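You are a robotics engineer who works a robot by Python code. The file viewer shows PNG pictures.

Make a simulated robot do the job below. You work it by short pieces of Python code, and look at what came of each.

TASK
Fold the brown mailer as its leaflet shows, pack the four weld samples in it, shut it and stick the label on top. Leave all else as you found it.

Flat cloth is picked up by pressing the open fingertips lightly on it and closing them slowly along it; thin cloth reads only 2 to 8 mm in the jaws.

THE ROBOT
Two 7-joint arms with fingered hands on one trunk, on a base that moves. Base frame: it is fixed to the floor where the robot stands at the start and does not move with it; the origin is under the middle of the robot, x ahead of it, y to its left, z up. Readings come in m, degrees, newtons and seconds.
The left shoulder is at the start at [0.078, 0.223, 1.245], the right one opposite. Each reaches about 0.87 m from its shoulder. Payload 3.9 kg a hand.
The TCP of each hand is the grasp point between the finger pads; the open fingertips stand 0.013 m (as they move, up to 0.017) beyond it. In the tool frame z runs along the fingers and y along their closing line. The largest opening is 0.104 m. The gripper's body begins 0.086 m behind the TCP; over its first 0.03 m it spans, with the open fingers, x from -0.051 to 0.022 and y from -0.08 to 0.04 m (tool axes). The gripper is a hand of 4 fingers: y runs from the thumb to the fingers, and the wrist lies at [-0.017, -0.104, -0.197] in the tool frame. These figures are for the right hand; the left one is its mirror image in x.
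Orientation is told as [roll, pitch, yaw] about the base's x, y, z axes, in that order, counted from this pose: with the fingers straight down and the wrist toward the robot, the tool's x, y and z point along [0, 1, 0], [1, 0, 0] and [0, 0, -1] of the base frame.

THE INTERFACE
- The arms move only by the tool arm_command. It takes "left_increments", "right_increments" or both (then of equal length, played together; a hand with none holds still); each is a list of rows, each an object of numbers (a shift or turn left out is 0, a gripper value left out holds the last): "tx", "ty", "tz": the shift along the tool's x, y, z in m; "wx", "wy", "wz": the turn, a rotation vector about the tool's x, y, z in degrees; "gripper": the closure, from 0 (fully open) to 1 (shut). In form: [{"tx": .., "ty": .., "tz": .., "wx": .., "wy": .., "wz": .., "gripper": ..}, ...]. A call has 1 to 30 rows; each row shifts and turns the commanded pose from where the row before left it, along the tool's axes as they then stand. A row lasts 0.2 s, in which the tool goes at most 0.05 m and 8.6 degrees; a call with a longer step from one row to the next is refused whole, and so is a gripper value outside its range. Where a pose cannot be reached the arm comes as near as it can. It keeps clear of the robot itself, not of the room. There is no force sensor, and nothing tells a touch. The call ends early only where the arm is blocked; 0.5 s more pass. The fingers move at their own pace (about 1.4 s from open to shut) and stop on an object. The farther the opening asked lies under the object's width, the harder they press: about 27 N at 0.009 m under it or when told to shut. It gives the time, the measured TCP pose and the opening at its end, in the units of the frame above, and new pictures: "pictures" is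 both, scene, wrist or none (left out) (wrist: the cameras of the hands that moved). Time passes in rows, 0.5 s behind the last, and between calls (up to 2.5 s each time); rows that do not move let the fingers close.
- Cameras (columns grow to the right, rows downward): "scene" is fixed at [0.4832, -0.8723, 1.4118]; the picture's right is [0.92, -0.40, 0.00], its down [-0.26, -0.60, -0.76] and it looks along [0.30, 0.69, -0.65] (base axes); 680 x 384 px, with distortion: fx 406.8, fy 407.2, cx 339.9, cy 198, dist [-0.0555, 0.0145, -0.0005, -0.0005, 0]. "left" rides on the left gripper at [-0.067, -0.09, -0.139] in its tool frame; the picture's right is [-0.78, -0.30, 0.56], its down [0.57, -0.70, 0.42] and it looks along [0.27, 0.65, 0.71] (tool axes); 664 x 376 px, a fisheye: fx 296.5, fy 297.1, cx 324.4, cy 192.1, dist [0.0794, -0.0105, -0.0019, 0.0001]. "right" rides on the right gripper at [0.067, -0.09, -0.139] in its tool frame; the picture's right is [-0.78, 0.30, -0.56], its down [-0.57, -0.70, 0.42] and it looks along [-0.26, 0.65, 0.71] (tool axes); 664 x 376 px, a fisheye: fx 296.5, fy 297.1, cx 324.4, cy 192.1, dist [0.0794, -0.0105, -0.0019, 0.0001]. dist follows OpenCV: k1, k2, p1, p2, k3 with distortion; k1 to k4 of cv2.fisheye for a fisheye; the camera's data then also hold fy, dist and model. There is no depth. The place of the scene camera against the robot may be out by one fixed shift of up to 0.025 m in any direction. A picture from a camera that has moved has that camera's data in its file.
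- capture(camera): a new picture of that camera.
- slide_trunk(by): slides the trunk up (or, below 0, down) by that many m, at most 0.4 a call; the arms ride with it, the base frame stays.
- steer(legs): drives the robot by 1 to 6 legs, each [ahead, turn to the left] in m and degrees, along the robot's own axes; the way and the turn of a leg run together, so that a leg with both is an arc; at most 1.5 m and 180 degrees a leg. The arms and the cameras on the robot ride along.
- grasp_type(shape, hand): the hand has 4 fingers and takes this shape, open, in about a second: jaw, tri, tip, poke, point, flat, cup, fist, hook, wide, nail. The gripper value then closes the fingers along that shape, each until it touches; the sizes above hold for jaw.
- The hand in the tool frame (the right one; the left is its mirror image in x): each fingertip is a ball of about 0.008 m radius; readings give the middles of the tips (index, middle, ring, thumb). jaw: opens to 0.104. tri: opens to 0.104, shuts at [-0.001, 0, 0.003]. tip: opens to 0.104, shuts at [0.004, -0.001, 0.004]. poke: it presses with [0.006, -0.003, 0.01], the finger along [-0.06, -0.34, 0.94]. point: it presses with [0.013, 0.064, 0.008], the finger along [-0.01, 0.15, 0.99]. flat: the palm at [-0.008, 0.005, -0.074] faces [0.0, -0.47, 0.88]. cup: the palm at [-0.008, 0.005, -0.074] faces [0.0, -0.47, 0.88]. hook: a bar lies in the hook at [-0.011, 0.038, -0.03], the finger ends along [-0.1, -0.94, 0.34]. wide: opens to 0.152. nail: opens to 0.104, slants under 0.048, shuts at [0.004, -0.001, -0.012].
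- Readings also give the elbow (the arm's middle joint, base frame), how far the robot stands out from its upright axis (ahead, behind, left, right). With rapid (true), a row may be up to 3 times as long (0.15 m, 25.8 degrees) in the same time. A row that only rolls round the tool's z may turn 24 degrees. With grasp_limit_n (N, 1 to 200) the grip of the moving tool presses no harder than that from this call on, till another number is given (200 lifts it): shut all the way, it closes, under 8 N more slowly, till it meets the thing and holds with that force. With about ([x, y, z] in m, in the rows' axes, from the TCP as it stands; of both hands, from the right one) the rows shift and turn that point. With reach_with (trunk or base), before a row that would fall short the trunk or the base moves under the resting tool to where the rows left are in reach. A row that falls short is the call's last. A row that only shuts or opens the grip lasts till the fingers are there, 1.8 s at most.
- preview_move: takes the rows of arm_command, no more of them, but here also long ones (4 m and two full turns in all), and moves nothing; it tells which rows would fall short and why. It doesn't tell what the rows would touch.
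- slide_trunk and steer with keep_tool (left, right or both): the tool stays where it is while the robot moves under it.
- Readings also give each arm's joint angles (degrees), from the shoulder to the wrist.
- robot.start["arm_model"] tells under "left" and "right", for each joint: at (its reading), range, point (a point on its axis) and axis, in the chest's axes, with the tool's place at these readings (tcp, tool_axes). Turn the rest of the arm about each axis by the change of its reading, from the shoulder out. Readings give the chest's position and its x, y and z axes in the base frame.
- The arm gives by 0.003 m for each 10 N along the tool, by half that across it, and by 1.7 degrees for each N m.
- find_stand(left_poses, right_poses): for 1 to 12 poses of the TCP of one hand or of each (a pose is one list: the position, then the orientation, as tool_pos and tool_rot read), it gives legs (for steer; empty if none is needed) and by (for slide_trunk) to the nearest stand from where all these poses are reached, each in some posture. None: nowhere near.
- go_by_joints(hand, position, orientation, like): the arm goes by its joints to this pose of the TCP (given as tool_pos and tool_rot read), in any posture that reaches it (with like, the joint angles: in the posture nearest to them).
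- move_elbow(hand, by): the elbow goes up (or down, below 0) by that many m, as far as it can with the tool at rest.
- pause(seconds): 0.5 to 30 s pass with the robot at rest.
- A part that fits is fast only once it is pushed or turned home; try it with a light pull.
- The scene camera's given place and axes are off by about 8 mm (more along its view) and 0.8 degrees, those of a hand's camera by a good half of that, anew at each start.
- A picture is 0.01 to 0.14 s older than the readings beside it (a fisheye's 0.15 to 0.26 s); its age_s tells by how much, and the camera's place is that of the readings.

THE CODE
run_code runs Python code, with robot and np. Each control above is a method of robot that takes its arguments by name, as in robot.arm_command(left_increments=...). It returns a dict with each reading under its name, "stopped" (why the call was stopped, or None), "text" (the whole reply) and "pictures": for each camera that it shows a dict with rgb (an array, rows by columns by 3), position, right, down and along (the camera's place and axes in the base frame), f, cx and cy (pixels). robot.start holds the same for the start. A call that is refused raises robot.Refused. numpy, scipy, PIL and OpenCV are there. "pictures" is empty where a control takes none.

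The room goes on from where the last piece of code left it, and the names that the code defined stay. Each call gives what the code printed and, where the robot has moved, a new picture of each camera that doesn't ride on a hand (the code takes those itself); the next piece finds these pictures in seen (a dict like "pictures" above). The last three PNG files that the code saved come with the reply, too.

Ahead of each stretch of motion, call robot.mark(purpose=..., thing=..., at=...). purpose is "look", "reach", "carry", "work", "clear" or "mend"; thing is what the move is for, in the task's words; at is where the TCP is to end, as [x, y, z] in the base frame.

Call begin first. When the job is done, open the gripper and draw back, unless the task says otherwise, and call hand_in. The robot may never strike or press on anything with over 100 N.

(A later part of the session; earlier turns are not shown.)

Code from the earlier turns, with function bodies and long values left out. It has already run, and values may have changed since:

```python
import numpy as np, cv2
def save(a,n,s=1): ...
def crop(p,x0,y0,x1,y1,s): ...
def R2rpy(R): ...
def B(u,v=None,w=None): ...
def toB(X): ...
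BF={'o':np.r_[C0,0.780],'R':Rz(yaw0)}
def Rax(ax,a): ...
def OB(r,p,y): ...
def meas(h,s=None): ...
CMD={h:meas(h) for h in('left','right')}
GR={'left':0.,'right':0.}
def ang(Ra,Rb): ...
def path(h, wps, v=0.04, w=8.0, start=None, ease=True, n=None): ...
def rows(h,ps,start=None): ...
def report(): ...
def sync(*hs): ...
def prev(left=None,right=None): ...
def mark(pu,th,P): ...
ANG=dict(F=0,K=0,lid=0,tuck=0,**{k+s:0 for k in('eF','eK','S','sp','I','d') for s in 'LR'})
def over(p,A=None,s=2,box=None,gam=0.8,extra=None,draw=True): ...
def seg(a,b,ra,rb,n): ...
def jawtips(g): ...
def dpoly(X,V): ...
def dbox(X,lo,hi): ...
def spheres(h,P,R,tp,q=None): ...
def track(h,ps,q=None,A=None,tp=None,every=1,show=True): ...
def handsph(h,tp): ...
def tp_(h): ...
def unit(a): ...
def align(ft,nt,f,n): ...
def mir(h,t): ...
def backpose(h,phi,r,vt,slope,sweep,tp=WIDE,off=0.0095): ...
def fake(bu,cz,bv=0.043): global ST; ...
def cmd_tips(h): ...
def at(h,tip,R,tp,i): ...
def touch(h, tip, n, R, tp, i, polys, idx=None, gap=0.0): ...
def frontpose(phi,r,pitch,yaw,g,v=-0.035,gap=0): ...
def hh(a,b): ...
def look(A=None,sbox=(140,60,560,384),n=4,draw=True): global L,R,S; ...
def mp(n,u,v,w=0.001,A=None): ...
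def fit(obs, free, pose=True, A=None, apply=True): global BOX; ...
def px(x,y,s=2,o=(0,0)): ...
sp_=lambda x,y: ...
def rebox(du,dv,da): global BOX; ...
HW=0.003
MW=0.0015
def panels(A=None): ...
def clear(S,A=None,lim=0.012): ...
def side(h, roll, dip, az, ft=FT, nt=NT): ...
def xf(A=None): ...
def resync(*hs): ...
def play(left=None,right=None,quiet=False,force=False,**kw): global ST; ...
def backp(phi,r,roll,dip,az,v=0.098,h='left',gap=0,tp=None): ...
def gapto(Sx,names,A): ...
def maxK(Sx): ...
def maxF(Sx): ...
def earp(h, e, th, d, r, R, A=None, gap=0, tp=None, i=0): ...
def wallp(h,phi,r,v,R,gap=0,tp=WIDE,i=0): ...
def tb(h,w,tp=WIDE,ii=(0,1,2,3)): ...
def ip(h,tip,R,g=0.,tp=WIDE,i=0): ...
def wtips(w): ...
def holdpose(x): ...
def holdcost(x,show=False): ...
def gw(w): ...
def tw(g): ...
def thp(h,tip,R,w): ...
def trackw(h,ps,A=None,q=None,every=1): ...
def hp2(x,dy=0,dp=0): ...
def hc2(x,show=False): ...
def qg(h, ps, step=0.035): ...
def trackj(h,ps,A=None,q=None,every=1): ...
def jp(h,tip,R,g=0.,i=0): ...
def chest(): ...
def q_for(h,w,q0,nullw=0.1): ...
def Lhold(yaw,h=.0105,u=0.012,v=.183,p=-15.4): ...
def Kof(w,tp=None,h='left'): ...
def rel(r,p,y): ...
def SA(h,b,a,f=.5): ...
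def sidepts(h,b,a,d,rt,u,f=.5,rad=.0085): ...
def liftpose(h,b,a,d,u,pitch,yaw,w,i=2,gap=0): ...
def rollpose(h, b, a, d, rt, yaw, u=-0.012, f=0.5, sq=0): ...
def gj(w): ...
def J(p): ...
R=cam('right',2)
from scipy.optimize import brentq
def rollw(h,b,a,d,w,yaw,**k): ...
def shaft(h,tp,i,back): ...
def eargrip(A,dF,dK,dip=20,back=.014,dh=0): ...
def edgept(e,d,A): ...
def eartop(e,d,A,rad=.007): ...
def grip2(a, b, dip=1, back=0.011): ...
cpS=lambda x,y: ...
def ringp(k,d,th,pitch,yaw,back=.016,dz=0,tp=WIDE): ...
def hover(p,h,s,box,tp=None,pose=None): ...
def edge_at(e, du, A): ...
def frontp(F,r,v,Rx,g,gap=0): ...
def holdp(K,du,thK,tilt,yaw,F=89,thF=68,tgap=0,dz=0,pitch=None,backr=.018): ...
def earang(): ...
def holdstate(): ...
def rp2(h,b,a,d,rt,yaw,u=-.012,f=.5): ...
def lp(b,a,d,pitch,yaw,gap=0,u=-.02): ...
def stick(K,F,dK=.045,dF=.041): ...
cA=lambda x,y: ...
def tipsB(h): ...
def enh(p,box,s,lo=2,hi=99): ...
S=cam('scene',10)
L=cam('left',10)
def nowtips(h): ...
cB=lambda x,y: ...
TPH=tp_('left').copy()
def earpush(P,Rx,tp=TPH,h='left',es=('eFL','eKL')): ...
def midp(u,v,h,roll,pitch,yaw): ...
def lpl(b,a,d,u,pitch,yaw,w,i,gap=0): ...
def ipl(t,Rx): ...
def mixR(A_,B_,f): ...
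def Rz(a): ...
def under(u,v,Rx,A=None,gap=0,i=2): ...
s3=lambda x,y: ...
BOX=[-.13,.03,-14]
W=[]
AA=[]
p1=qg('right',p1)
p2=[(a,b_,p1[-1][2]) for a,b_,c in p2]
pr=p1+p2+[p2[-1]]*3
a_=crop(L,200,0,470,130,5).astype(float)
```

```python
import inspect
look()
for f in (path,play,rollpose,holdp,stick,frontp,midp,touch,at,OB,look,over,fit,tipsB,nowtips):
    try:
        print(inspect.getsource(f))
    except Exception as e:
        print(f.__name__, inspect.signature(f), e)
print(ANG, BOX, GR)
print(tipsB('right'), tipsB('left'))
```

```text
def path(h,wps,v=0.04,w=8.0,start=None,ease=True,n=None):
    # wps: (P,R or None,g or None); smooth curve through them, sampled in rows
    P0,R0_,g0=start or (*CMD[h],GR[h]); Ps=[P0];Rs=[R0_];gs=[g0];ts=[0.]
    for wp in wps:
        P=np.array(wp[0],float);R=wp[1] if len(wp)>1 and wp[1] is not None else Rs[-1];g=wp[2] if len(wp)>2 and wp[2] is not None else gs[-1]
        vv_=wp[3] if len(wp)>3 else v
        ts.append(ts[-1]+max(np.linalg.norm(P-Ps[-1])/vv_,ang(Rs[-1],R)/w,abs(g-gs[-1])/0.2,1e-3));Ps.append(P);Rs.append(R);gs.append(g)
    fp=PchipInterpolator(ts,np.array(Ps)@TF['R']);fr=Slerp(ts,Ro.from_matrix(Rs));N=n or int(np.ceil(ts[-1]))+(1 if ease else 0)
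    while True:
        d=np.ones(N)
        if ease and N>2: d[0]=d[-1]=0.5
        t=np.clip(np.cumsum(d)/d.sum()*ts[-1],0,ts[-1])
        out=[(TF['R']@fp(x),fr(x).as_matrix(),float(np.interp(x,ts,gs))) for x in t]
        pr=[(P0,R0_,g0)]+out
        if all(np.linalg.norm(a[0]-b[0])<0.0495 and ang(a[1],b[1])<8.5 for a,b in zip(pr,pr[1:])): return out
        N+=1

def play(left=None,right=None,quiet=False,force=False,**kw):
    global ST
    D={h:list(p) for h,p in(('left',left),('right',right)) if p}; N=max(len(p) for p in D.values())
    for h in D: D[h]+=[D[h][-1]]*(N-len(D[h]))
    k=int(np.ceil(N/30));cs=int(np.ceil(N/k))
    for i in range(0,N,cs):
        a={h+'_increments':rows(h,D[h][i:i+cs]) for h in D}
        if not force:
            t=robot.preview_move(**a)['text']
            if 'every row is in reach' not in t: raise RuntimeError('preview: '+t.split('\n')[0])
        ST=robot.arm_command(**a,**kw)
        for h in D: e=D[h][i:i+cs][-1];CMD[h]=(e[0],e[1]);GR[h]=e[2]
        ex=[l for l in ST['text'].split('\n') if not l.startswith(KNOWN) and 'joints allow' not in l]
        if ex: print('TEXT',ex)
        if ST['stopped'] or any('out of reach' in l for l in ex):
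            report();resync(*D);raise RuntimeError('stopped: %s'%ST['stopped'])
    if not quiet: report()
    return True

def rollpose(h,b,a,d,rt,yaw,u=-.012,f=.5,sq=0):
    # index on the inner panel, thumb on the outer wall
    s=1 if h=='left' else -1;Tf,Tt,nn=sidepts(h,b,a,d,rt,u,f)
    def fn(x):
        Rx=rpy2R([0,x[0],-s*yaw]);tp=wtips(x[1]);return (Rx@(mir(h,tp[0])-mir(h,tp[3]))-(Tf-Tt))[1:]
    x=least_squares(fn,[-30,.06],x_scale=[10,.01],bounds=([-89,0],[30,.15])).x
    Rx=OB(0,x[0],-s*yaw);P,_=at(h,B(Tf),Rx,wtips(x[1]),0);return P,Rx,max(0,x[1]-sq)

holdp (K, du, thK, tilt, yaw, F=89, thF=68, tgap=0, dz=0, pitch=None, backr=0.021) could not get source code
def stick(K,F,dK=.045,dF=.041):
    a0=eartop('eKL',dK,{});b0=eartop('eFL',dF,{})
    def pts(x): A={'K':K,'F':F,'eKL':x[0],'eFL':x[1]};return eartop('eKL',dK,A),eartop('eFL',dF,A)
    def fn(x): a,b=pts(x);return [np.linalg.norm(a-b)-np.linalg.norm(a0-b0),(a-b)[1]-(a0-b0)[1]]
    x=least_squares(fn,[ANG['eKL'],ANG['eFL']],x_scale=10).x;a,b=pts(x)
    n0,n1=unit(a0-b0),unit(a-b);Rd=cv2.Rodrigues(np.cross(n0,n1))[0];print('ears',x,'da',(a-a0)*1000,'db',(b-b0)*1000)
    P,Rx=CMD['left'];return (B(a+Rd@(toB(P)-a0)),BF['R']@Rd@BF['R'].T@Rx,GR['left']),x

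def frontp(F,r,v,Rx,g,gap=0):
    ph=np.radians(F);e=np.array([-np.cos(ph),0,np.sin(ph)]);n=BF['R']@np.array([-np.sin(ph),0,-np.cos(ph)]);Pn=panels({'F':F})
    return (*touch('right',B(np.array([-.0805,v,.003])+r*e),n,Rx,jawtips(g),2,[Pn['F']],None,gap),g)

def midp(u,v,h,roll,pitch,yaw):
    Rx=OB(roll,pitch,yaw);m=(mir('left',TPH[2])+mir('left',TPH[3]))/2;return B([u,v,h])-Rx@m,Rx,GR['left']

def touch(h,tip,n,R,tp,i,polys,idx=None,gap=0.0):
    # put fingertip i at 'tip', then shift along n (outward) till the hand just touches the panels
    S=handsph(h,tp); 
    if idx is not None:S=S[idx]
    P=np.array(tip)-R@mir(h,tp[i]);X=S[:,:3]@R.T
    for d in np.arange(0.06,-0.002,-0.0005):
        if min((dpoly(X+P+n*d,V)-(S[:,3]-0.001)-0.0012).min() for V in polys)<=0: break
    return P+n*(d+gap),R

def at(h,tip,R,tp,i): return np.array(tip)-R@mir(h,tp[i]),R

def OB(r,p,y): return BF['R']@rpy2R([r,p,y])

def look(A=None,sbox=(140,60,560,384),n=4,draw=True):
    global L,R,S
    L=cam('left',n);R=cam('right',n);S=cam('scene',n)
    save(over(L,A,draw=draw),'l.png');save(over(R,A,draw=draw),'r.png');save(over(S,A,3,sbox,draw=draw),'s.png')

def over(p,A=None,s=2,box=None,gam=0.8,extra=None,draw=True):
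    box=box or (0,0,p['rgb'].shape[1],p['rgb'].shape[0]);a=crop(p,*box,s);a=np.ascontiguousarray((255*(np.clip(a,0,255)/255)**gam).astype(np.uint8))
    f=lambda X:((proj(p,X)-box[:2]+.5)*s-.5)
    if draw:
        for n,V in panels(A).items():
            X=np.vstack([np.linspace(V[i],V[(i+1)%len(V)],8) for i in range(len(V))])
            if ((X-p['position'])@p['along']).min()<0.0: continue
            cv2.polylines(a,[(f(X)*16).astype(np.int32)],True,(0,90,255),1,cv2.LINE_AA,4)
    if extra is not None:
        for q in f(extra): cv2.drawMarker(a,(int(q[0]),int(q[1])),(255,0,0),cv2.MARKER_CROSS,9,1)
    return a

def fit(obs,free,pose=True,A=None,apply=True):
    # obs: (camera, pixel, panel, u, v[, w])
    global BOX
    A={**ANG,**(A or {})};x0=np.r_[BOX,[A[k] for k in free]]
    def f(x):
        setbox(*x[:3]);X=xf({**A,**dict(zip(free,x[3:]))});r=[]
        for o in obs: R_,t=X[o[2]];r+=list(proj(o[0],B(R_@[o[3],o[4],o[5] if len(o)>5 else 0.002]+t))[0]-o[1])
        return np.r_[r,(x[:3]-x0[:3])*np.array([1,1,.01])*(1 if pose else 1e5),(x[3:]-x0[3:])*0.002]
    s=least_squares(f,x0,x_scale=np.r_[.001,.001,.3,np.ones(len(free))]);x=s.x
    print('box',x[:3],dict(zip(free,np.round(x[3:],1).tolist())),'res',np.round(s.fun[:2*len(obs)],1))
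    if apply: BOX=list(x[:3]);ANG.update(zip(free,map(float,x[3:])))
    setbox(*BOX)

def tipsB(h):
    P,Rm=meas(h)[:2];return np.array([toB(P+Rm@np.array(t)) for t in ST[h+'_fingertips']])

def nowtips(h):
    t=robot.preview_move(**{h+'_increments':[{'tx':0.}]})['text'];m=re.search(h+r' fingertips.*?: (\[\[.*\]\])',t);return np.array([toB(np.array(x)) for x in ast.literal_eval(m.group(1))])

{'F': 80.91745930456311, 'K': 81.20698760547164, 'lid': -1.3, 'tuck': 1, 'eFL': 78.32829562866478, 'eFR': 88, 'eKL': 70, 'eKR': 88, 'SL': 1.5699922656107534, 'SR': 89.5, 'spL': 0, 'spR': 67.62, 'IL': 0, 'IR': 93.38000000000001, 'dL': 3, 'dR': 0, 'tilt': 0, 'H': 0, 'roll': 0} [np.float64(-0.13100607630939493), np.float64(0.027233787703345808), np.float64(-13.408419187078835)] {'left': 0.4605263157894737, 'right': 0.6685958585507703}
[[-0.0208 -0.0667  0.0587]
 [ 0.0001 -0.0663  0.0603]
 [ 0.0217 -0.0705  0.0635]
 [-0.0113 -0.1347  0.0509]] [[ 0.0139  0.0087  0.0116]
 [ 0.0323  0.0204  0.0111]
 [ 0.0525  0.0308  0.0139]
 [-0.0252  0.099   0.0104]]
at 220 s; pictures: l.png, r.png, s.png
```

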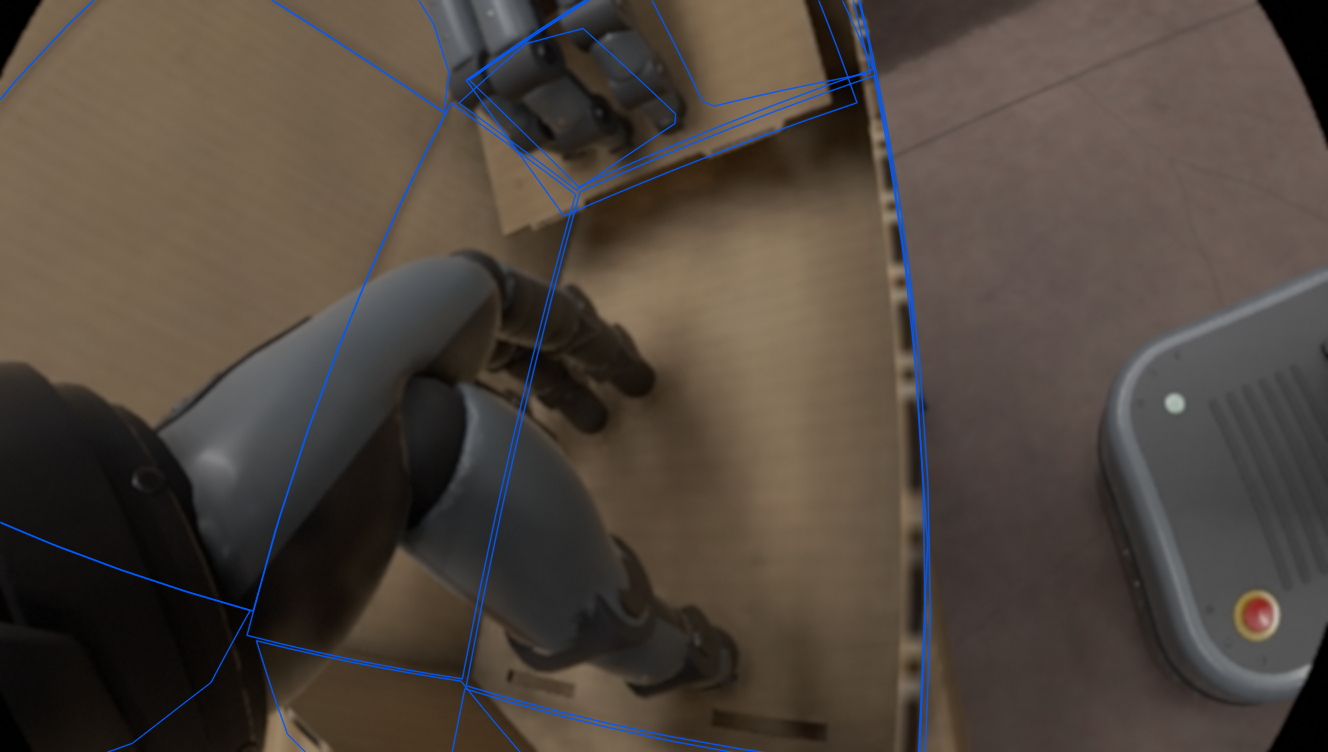

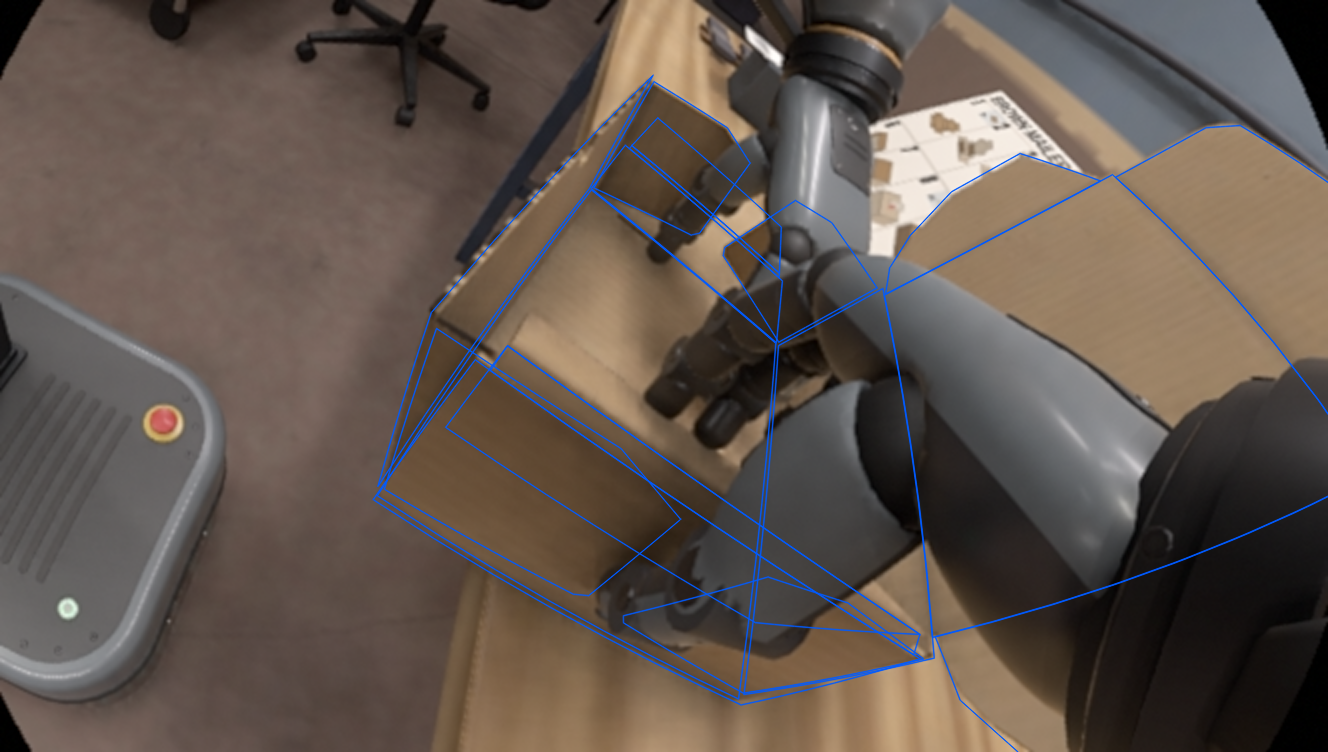

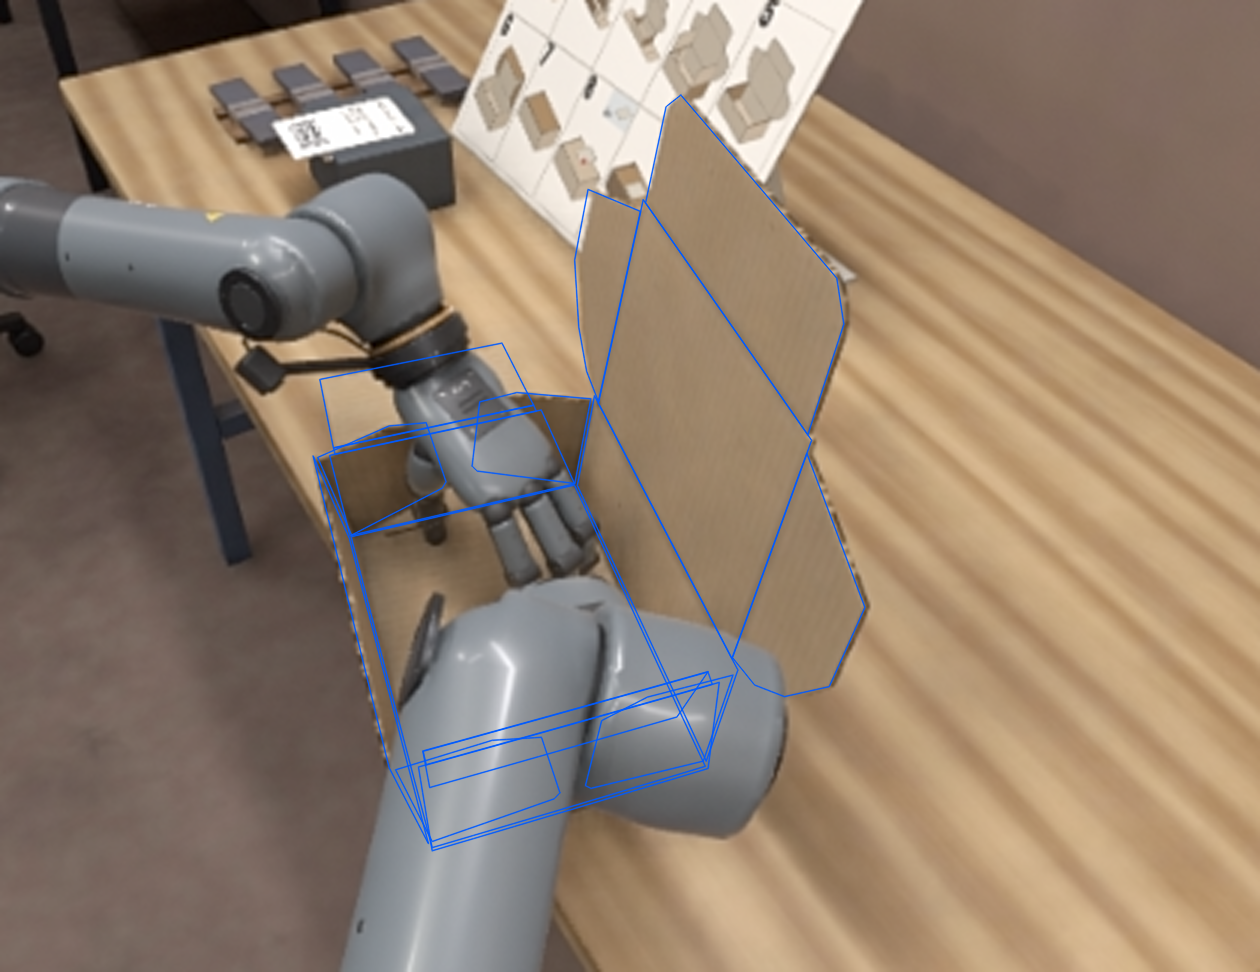

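```python
save(enh(L,(200,0,480,160),4),'a.png');save(enh(R,(170,120,400,300),5),'b.png')
```

```text
at 220 s; pictures: a.png, b.png
```

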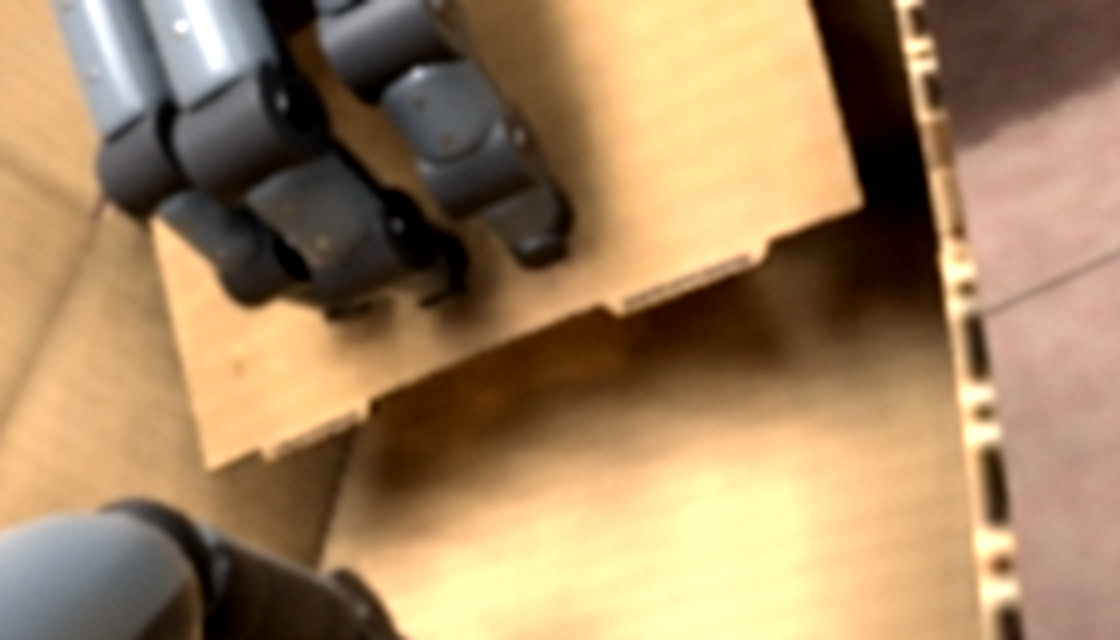

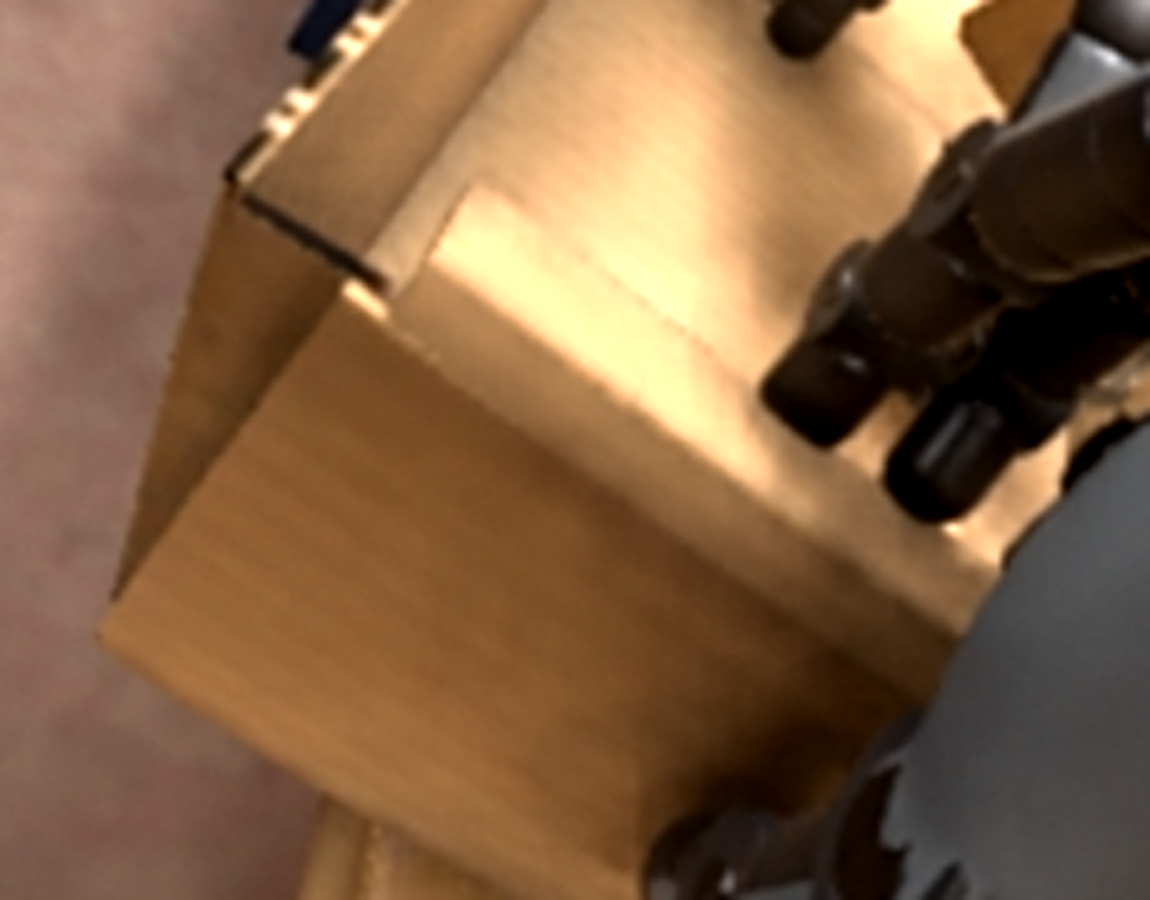

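```python
ANG.update(F=80.,spR=55.,IR=79.)
def hold2(A,dK=.044,dF=.042,tilt=14,sr=.016,st=.016,gap=0.,w=None):
    # left ring finger on the back ear's top, thumb on the front ear's top
    a=eartop('eKL',dK,A,.0078+gap);b=eartop('eFL',dF,A,.0085+gap)
    def pts(w):
        tp=wtips(w);return mir('left',tp[2]+sr*unit(np.array([0,.3,-1.]))),mir('left',tp[3]+st*unit(np.array([.004,.006,-.054])))
    if w is None: w=brentq(lambda w:np.linalg.norm(np.subtract(*pts(w)))-np.linalg.norm(a-b),.02,.15)
    pr,pt=pts(w)
    def fr(e,z): e=unit(e);z=unit(z-e*(z@e));return np.c_[e,z,np.cross(e,z)]
    Rb=fr(a-b,np.array([0,-np.cos(np.radians(tilt)),-np.sin(np.radians(tilt))]))@fr(pr-pt,np.array([0,0,1.])).T
    return B((a+b)/2-Rb@(pr+pt)/2),BF['R']@Rb,gw(w)
for A in ({},{'F':84,'K':85},{'F':88,'K':89}):
    p=hold2(A);print(toB(p[0]),R2rpy(BF['R'].T@p[1]),tw(p[2]),(1-p[2])*.152,tb('left',p,tw(p[2])))
    print(clear(spheres('left',p[0],p[1],tw(p[2])),A,.03))
try:
    p=holdp(81,0,70,14,0,F=80,thF=78);print(toB(p[0]),R2rpy(BF['R'].T@p[1]),p[2:],TPH)
except Exception as e: print(e)
print(toB(CMD['right'][0]),R2rpy(BF['R'].T@CMD['right'][1]),R2rpy(BF['R'].T@meas('right')[1]))
look()
```

```text
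[-0.0082  0.1139  0.1033] [-75.2285 -17.6958  -1.7808] [[ 0.0109  0.0491  0.004 ]
 [-0.011   0.0491  0.004 ]
 [-0.0339  0.0491  0.    ]
 [ 0.     -0.0493  0.0014]] 0.08215988232362702 [[0.035, 0.106, 0.127], [0.042, 0.111, 0.107], [0.049, 0.121, 0.087], [-0.055, 0.114, 0.088]]
eFL:-3(#45) eKL:-2(#32)
[-0.0082  0.1141  0.1007] [-75.0423 -19.6148  -2.122 ] [[ 0.0103  0.0427  0.004 ]
 [-0.011   0.0427  0.004 ]
 [-0.0333  0.0427  0.    ]
 [ 0.     -0.043   0.0017]] 0.06942654683587696 [[0.029, 0.106, 0.123], [0.036, 0.111, 0.104], [0.043, 0.121, 0.085], [-0.049, 0.114, 0.086]]
eFL:-4(#45) eKL:-2(#32)
[-0.0086  0.1143  0.0976] [-74.7675 -22.0594  -2.5959] [[ 0.0097  0.0363  0.004 ]
 [-0.011   0.0363  0.004 ]
 [-0.0327  0.0363  0.    ]
 [ 0.     -0.0367  0.0019]] 0.05651629725932211 [[0.022, 0.106, 0.119], [0.029, 0.112, 0.1], [0.037, 0.121, 0.082], [-0.042, 0.114, 0.083]]
eFL:-4(#45) eKL:-1(#32) dL:28(#29)
   K 81 pitch -21.3 thumb gap -0.0000 at 30 mm from tip, d=75 ring c [0.094 0.12  0.088]
[0.0295 0.1094 0.1031] [-104.   -21.3    0. ] (0.4605263157894737,) [[ 0.011   0.0479  0.0038]
 [-0.0113  0.0485  0.0045]
 [-0.0339  0.0485  0.0012]
 [ 0.0009 -0.0486  0.0029]]
[-0.0102 -0.1133  0.0413] [ 0.     -5.2624 89.    ] [-1.1    -8.1    89.5672]
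at 220 s; pictures: l.png, r.png, s.png
```

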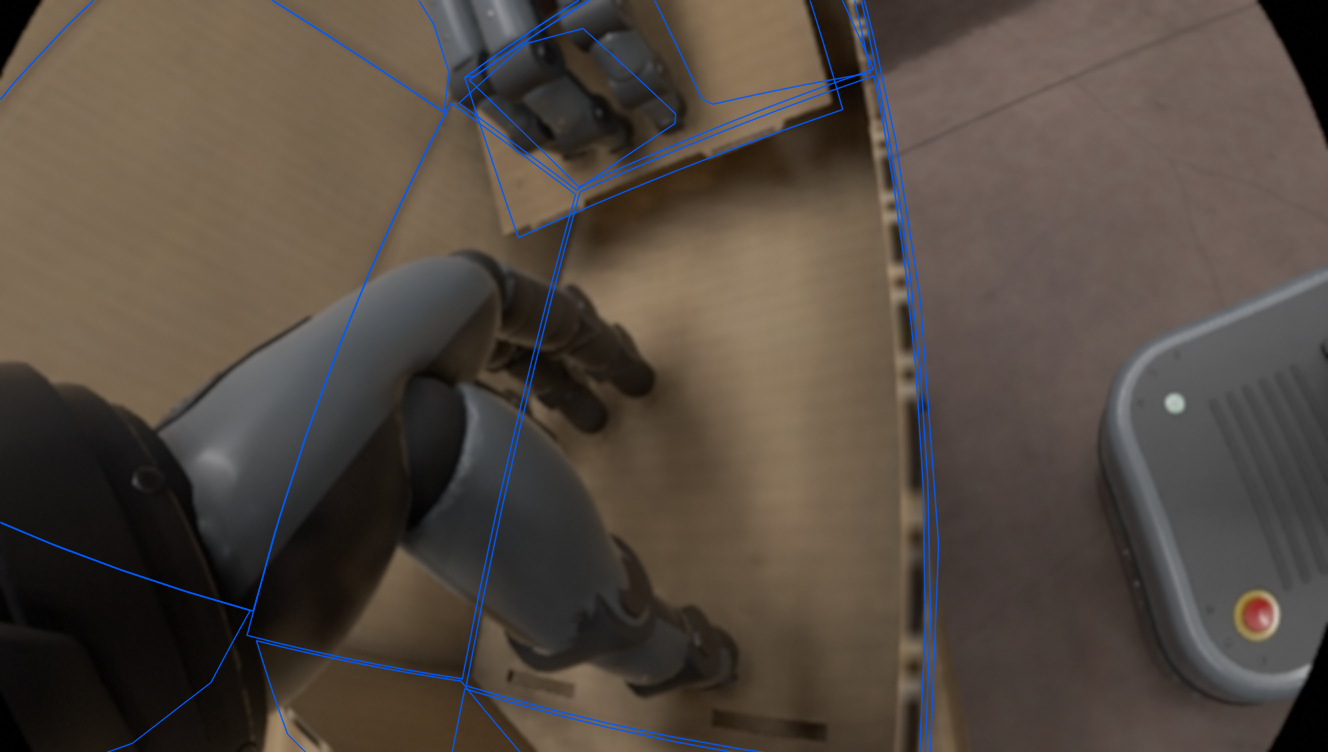

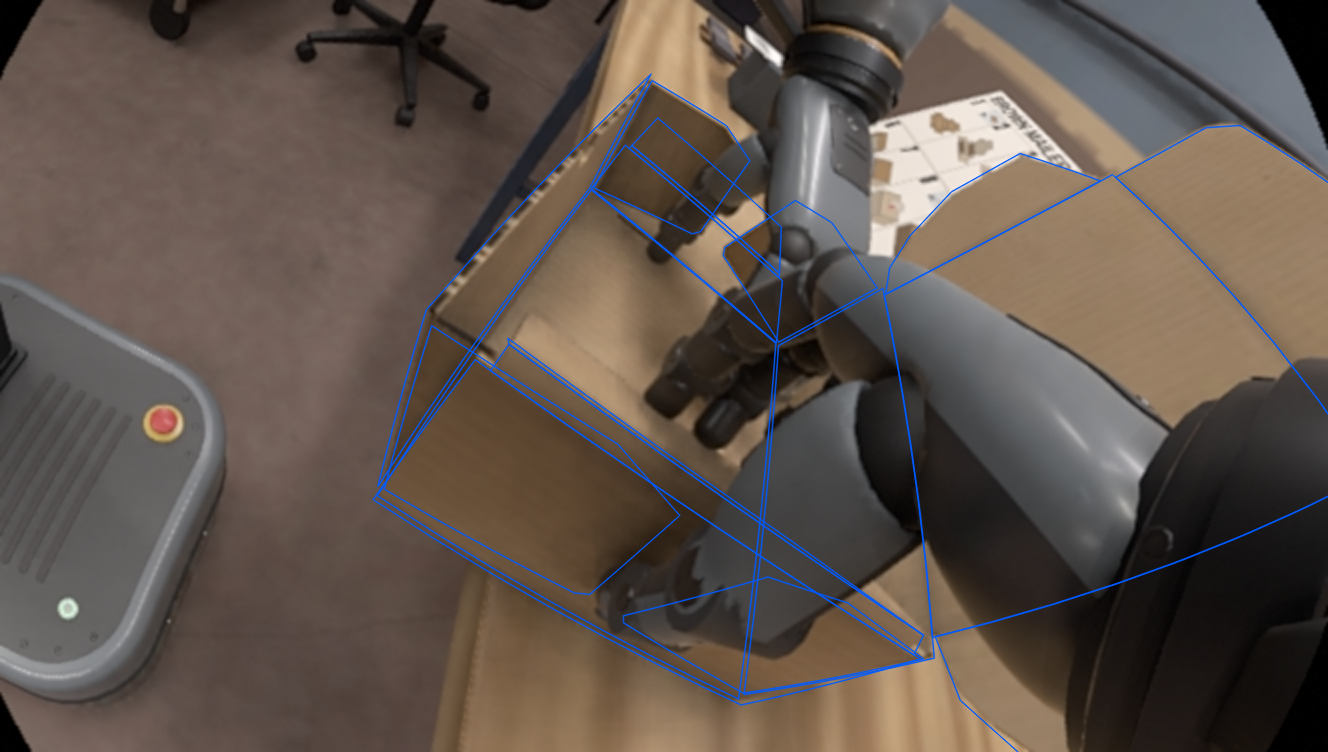

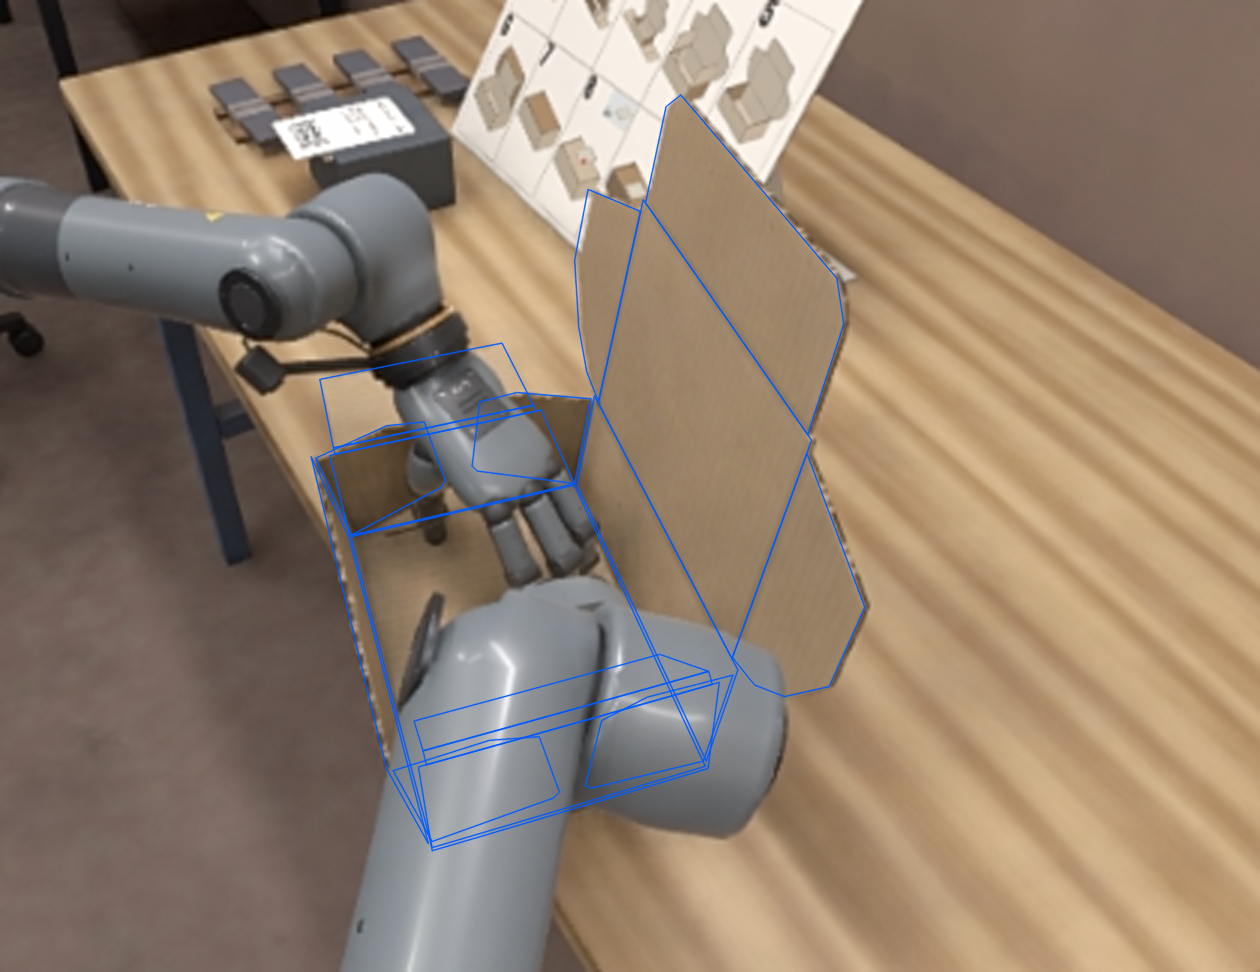

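```python
bq=lambda x,y:px(x,y,5,(170,120));aq=lambda x,y:px(x,y,4,(200,0))
obs=[(L,aq(207,470),'IR',.074,-.293,0),(L,aq(862,207),'IR',-.074,-.293,0),(R,bq(470,185),'IR',-.074,-.293,0),(R,bq(435,255),'IR',-.077,-.213,0),
(R,bq(345,285),'SR',-.081,-.206,0),(R,bq(100,635),'SR',-.081,-.1235,0),(R,bq(228,175),'F',-.162,-.12,0),(R,px(652,80),'F',-.162,.12,0),(R,px(595,188),'F',-.0805,.12,.003),(S,sp_(318,459),'F',-.162,.12,0),(S,sp_(681,96),'tuck',.392,.092),(S,sp_(592,398),'K',.162,.12),(R,px(1113,176),'lid',.316,.112)]
fit(obs,['F','K','SR','spR','IR','lid'],apply=False)
print(HW,MW)
```

```text
box [ -0.1294   0.028  -13.9312] {'F': 81.3, 'K': 83.4, 'SR': 89.2, 'spR': 40.4, 'IR': 88.2, 'lid': -4.2} res [-1.4  0.3  0.3 -0.5 -0.3  0.9  1.7 -3.3 -0.9  3.1 -2.8  2.5  0.9 -2.   1.7 -1.9  0.1  1.3 -1.1 -2.   0.6 -0.6  0.1 -1.1 -0.1 -0.6]
0.003 0.0015
at 220 s; pictures: none, as the robot has not moved
```

```python
ANG.update(F=81.,K=81.5,spR=42.,IR=89.)
PL,RL=CMD['left'];hv=hold2({},gap=.016,w=.082);print(toB(hv[0]))
wl=[(PL+[0,0,.075],RL,None),(B([-.004,.085,.128]),mixR(RL,hv[1],.45),None),(B([-.008,.112,.13]),mixR(RL,hv[1],.92),None),(hv[0],hv[1],None)]
pl=path('left',wl,v=.035,w=8)
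trackw('left',pl)
Pm,Rm=meas('right');pe=(B(toB(Pm)+[0,0.001,-.004]),OB(0,-7,89.3),.52)
pr=qg('right',path('right',[pe],v=.005,n=4))
print(tb('right',pe,jawtips(.52)),tipsB('right'))
prev(pl,pr);
```

```text
[-0.0077  0.1139  0.1189]
0 [[0.015, 0.009, 0.024], [0.054, 0.032, 0.028], [-0.025, 0.1, 0.024]] [ 25.  46. -42. 121.  61. -63. -14.] e0.000 m23 
1 [[0.015, 0.009, 0.061], [0.054, 0.032, 0.065], [-0.025, 0.1, 0.061]] [ 28.  48. -40. 124.  64. -66. -11.] e0.000 m20 
2 [[0.016, 0.009, 0.085], [0.054, 0.033, 0.087], [-0.025, 0.099, 0.082]] [ 29.  49. -38. 125.  68. -67.  -9.] e0.000 m19 
3 [[0.018, 0.014, 0.104], [0.055, 0.04, 0.102], [-0.029, 0.1, 0.093]] [ 27.  51. -33. 125.  74. -64.  -8.] e0.000 m19 
4 [[0.02, 0.022, 0.121], [0.056, 0.049, 0.114], [-0.032, 0.104, 0.102]] [ 24.  52. -29. 124.  81. -62.  -7.] e0.000 m19 
5 [[0.022, 0.032, 0.134], [0.056, 0.061, 0.123], [-0.036, 0.108, 0.108]] [ 21.  52. -24. 124.  86. -60.  -7.] e0.000 m20 
6 [[0.024, 0.043, 0.143], [0.055, 0.071, 0.127], [-0.039, 0.111, 0.111]] [ 17.  51. -20. 123.  92. -58.  -7.] e0.000 m21 
7 [[0.026, 0.052, 0.147], [0.055, 0.081, 0.127], [-0.043, 0.113, 0.111]] [ 13.  50. -16. 121.  96. -57.  -7.] e0.000 m22 
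8 [[0.028, 0.063, 0.15], [0.054, 0.09, 0.125], [-0.046, 0.115, 0.111]] [  9.  47. -13. 120.  99. -56.  -7.] e0.000 m24 
9 [[0.03, 0.073, 0.153], [0.053, 0.099, 0.123], [-0.049, 0.116, 0.111]] [  5.  44. -10. 119. 102. -55.  -6.] e0.000 m25 
10 [[0.031, 0.084, 0.154], [0.052, 0.107, 0.121], [-0.051, 0.117, 0.111]] [  2.  40.  -7. 118. 104. -55.  -6.] e0.000 m26 
11 [[0.033, 0.094, 0.155], [0.05, 0.114, 0.119], [-0.053, 0.117, 0.112]] [ -1.  36.  -4. 117. 106. -55.  -4.] e0.000 m27 
12 [[0.035, 0.102, 0.152], [0.05, 0.119, 0.112], [-0.054, 0.115, 0.111]] [ -4.  31.  -2. 116. 107. -55.  -3.] e0.000 m27 
13 [[0.036, 0.106, 0.143], [0.049, 0.121, 0.103], [-0.054, 0.114, 0.103]] [ -6.  28.  -1. 115. 107. -55.  -3.] e0.000 m29 eFL:12(#45)
[[-0.02, -0.072, 0.054], [-0.0, -0.072, 0.054], [0.021, -0.073, 0.058], [-0.012, -0.138, 0.047]] [[-0.0208 -0.0667  0.0587]
 [ 0.0001 -0.0663  0.0603]
 [ 0.0217 -0.0705  0.0635]
 [-0.0113 -0.1347  0.0509]]
14 rows: every row is in reach
left fingertips at the last pose, as now bent (base frame): [[0.677, -0.309, 0.924], [0.683, -0.304, 0.903], [0.691, -0.296, 0.883], [0.587, -0.296, 0.884]]
right fingertips at the last pose, as now bent (base frame): [[0.608, -0.475, 0.834], [0.629, -0.476, 0.835], [0.651, -0.482, 0.837], [0.613, -0.544, 0.826]]
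at 220 s; pictures: scene
```

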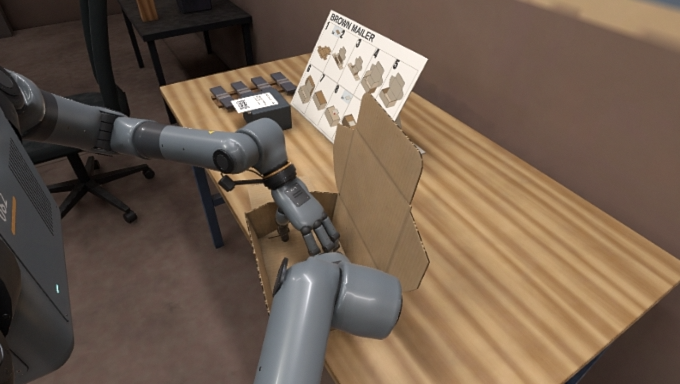

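```python
pe=(B(toB(Pm)+[0,0.004,-.0035]),OB(0,-7,89.3),.52)
pr=qg('right',path('right',[pe],v=.005,n=4))
mark('mend','jammed right inner wall of the mailer: ease it, reach for the left ears',hv[0])
play([(PL,RL,GR['left'])]*3+pl,pr)
print(tipsB('right'),tipsB('left'));look()
```

```text
left B [-0.0075  0.1129  0.1202] err mm [ 0.2 -1.   1.3] deg 0.2 w 0.0807 q [-6.2, 32.8, -2.6, 115.7, 111.2, -51.6, -4.5]
right B [-0.0106 -0.1018  0.0563] err mm [0.8 0.2 2.3] deg 1.1 w 0.0539 q [8.9, 53.1, -23.7, 132.0, 75.3, -64.8, -29.1]
[[-0.0201 -0.0648  0.0578]
 [ 0.0005 -0.0651  0.0587]
 [ 0.0226 -0.0687  0.0611]
 [-0.0108 -0.1341  0.0494]] [[ 0.0357  0.1051  0.1445]
 [ 0.0427  0.111   0.124 ]
 [ 0.0497  0.1179  0.1042]
 [-0.055   0.1121  0.1046]]
at 224 s; pictures: scene, l.png, r.png, s.png
```

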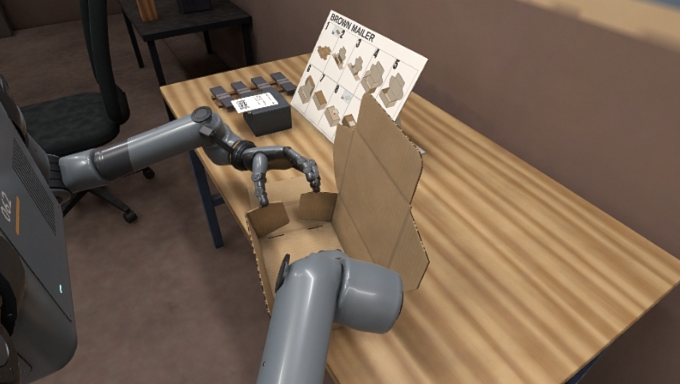

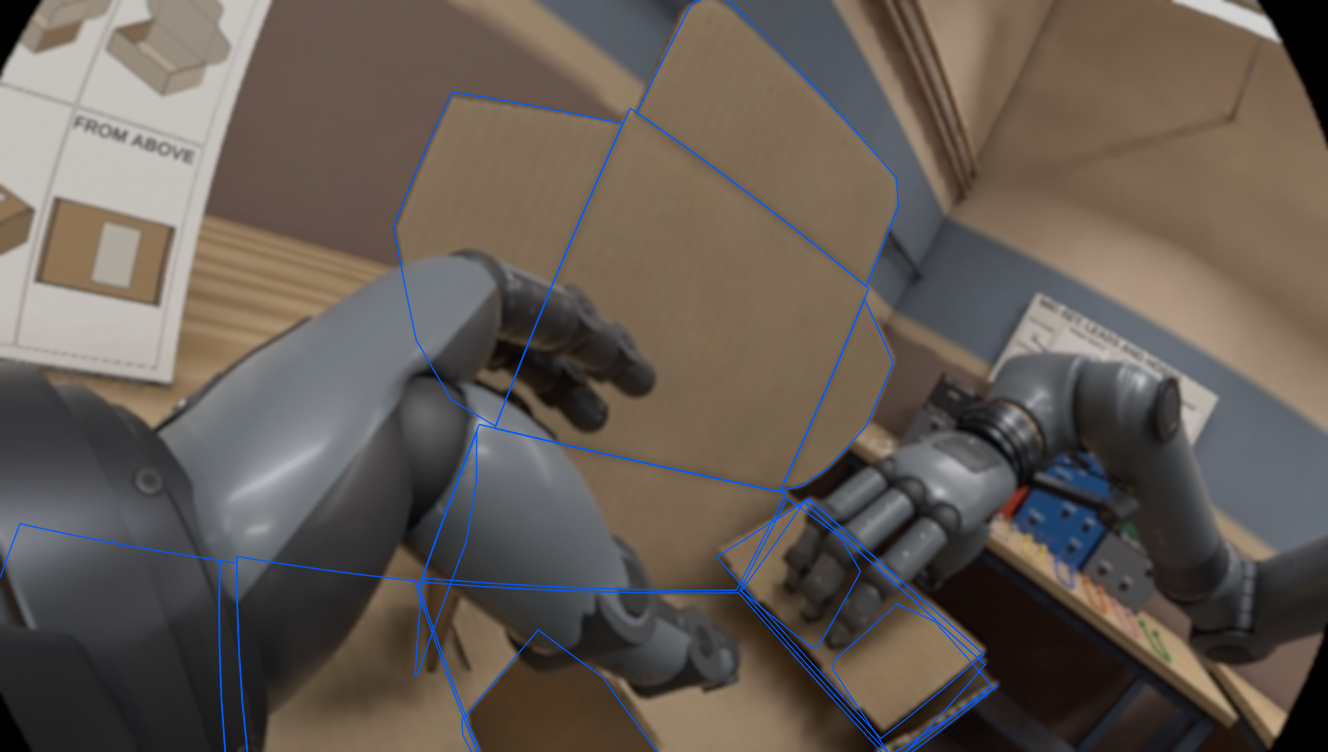

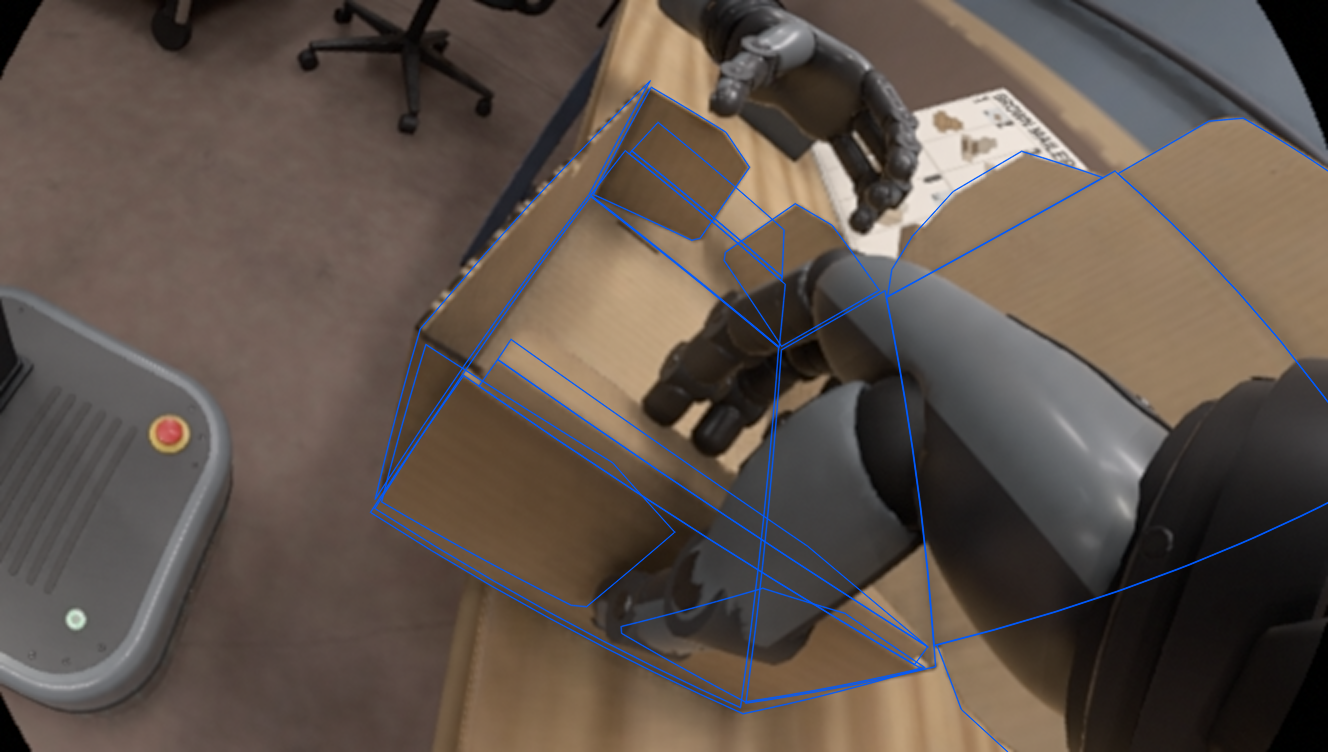

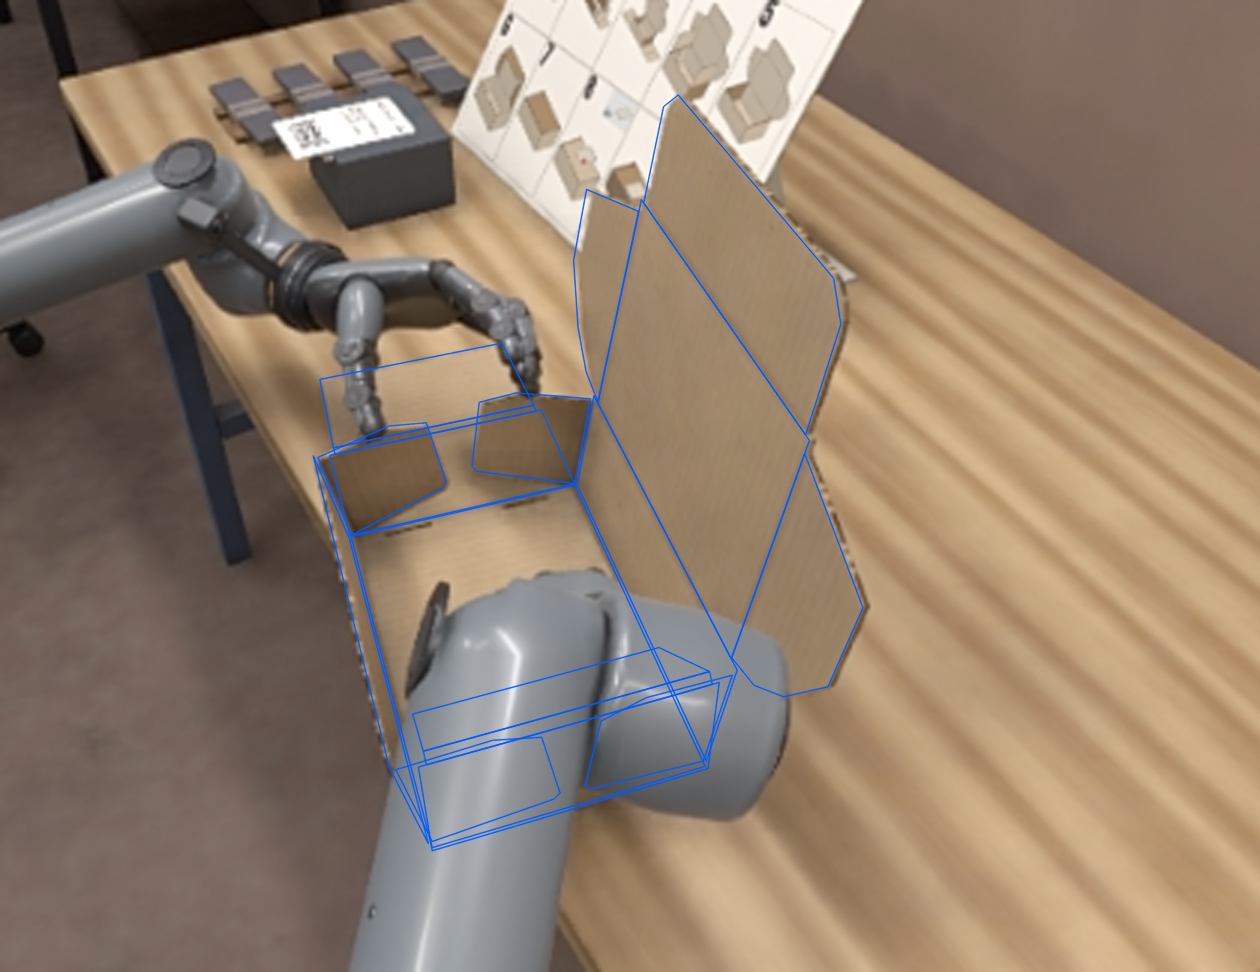

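```python
p0=hold2({},gap=-.0015,w=.082)
seq=[hold2({'F':f,'K':f+.5},gap=-.002) for f in (83,85,87)]
print([ (toB(p[0]).tolist(),round((1-p[2])*.152,4)) for p in [p0]+seq])
pl=path('left',[p0],v=.008,n=3)+[p0]
for p in seq: pl+=[p,p]
pl+=[seq[-1]]*2
mark('work','left ears: draw the front and back walls of the mailer upright',seq[-1][0])
play(pl)
print(tipsB('right'),tipsB('left'));look({'F':87,'K':87.5})
```

```text
[([-0.007611813311082706, 0.11385040389160982, 0.1014384424230158], 0.082), ([-0.007803486289520421, 0.11400206175206232, 0.0995556429894382], 0.0732), ([-0.007944353247669282, 0.11410704585065784, 0.09813852286912761], 0.0669), ([-0.008107788314487734, 0.11421315513786631, 0.0965948446657321], 0.0606)]
left B [-0.0094  0.1143  0.1019] err mm [-1.3  0.1  5.3] deg 0.5 w 0.052 q [-6.1, 29.8, -2.2, 111.7, 113.1, -54.5, -12.5]
right B [-0.0111 -0.1024  0.0563] err mm [ 0.3 -0.4  2.3] deg 0.9 w 0.053 q [8.9, 53.0, -23.9, 131.9, 75.1, -64.8, -29.0]
[[-0.0206 -0.0653  0.0577]
 [ 0.     -0.0656  0.0586]
 [ 0.0221 -0.0692  0.0609]
 [-0.0119 -0.1338  0.0505]] [[ 0.0175  0.106   0.1221]
 [ 0.0276  0.112   0.1051]
 [ 0.0389  0.1213  0.0866]
 [-0.0396  0.1116  0.0915]]
at 227 s; pictures: scene, l.png, r.png, s.png
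```

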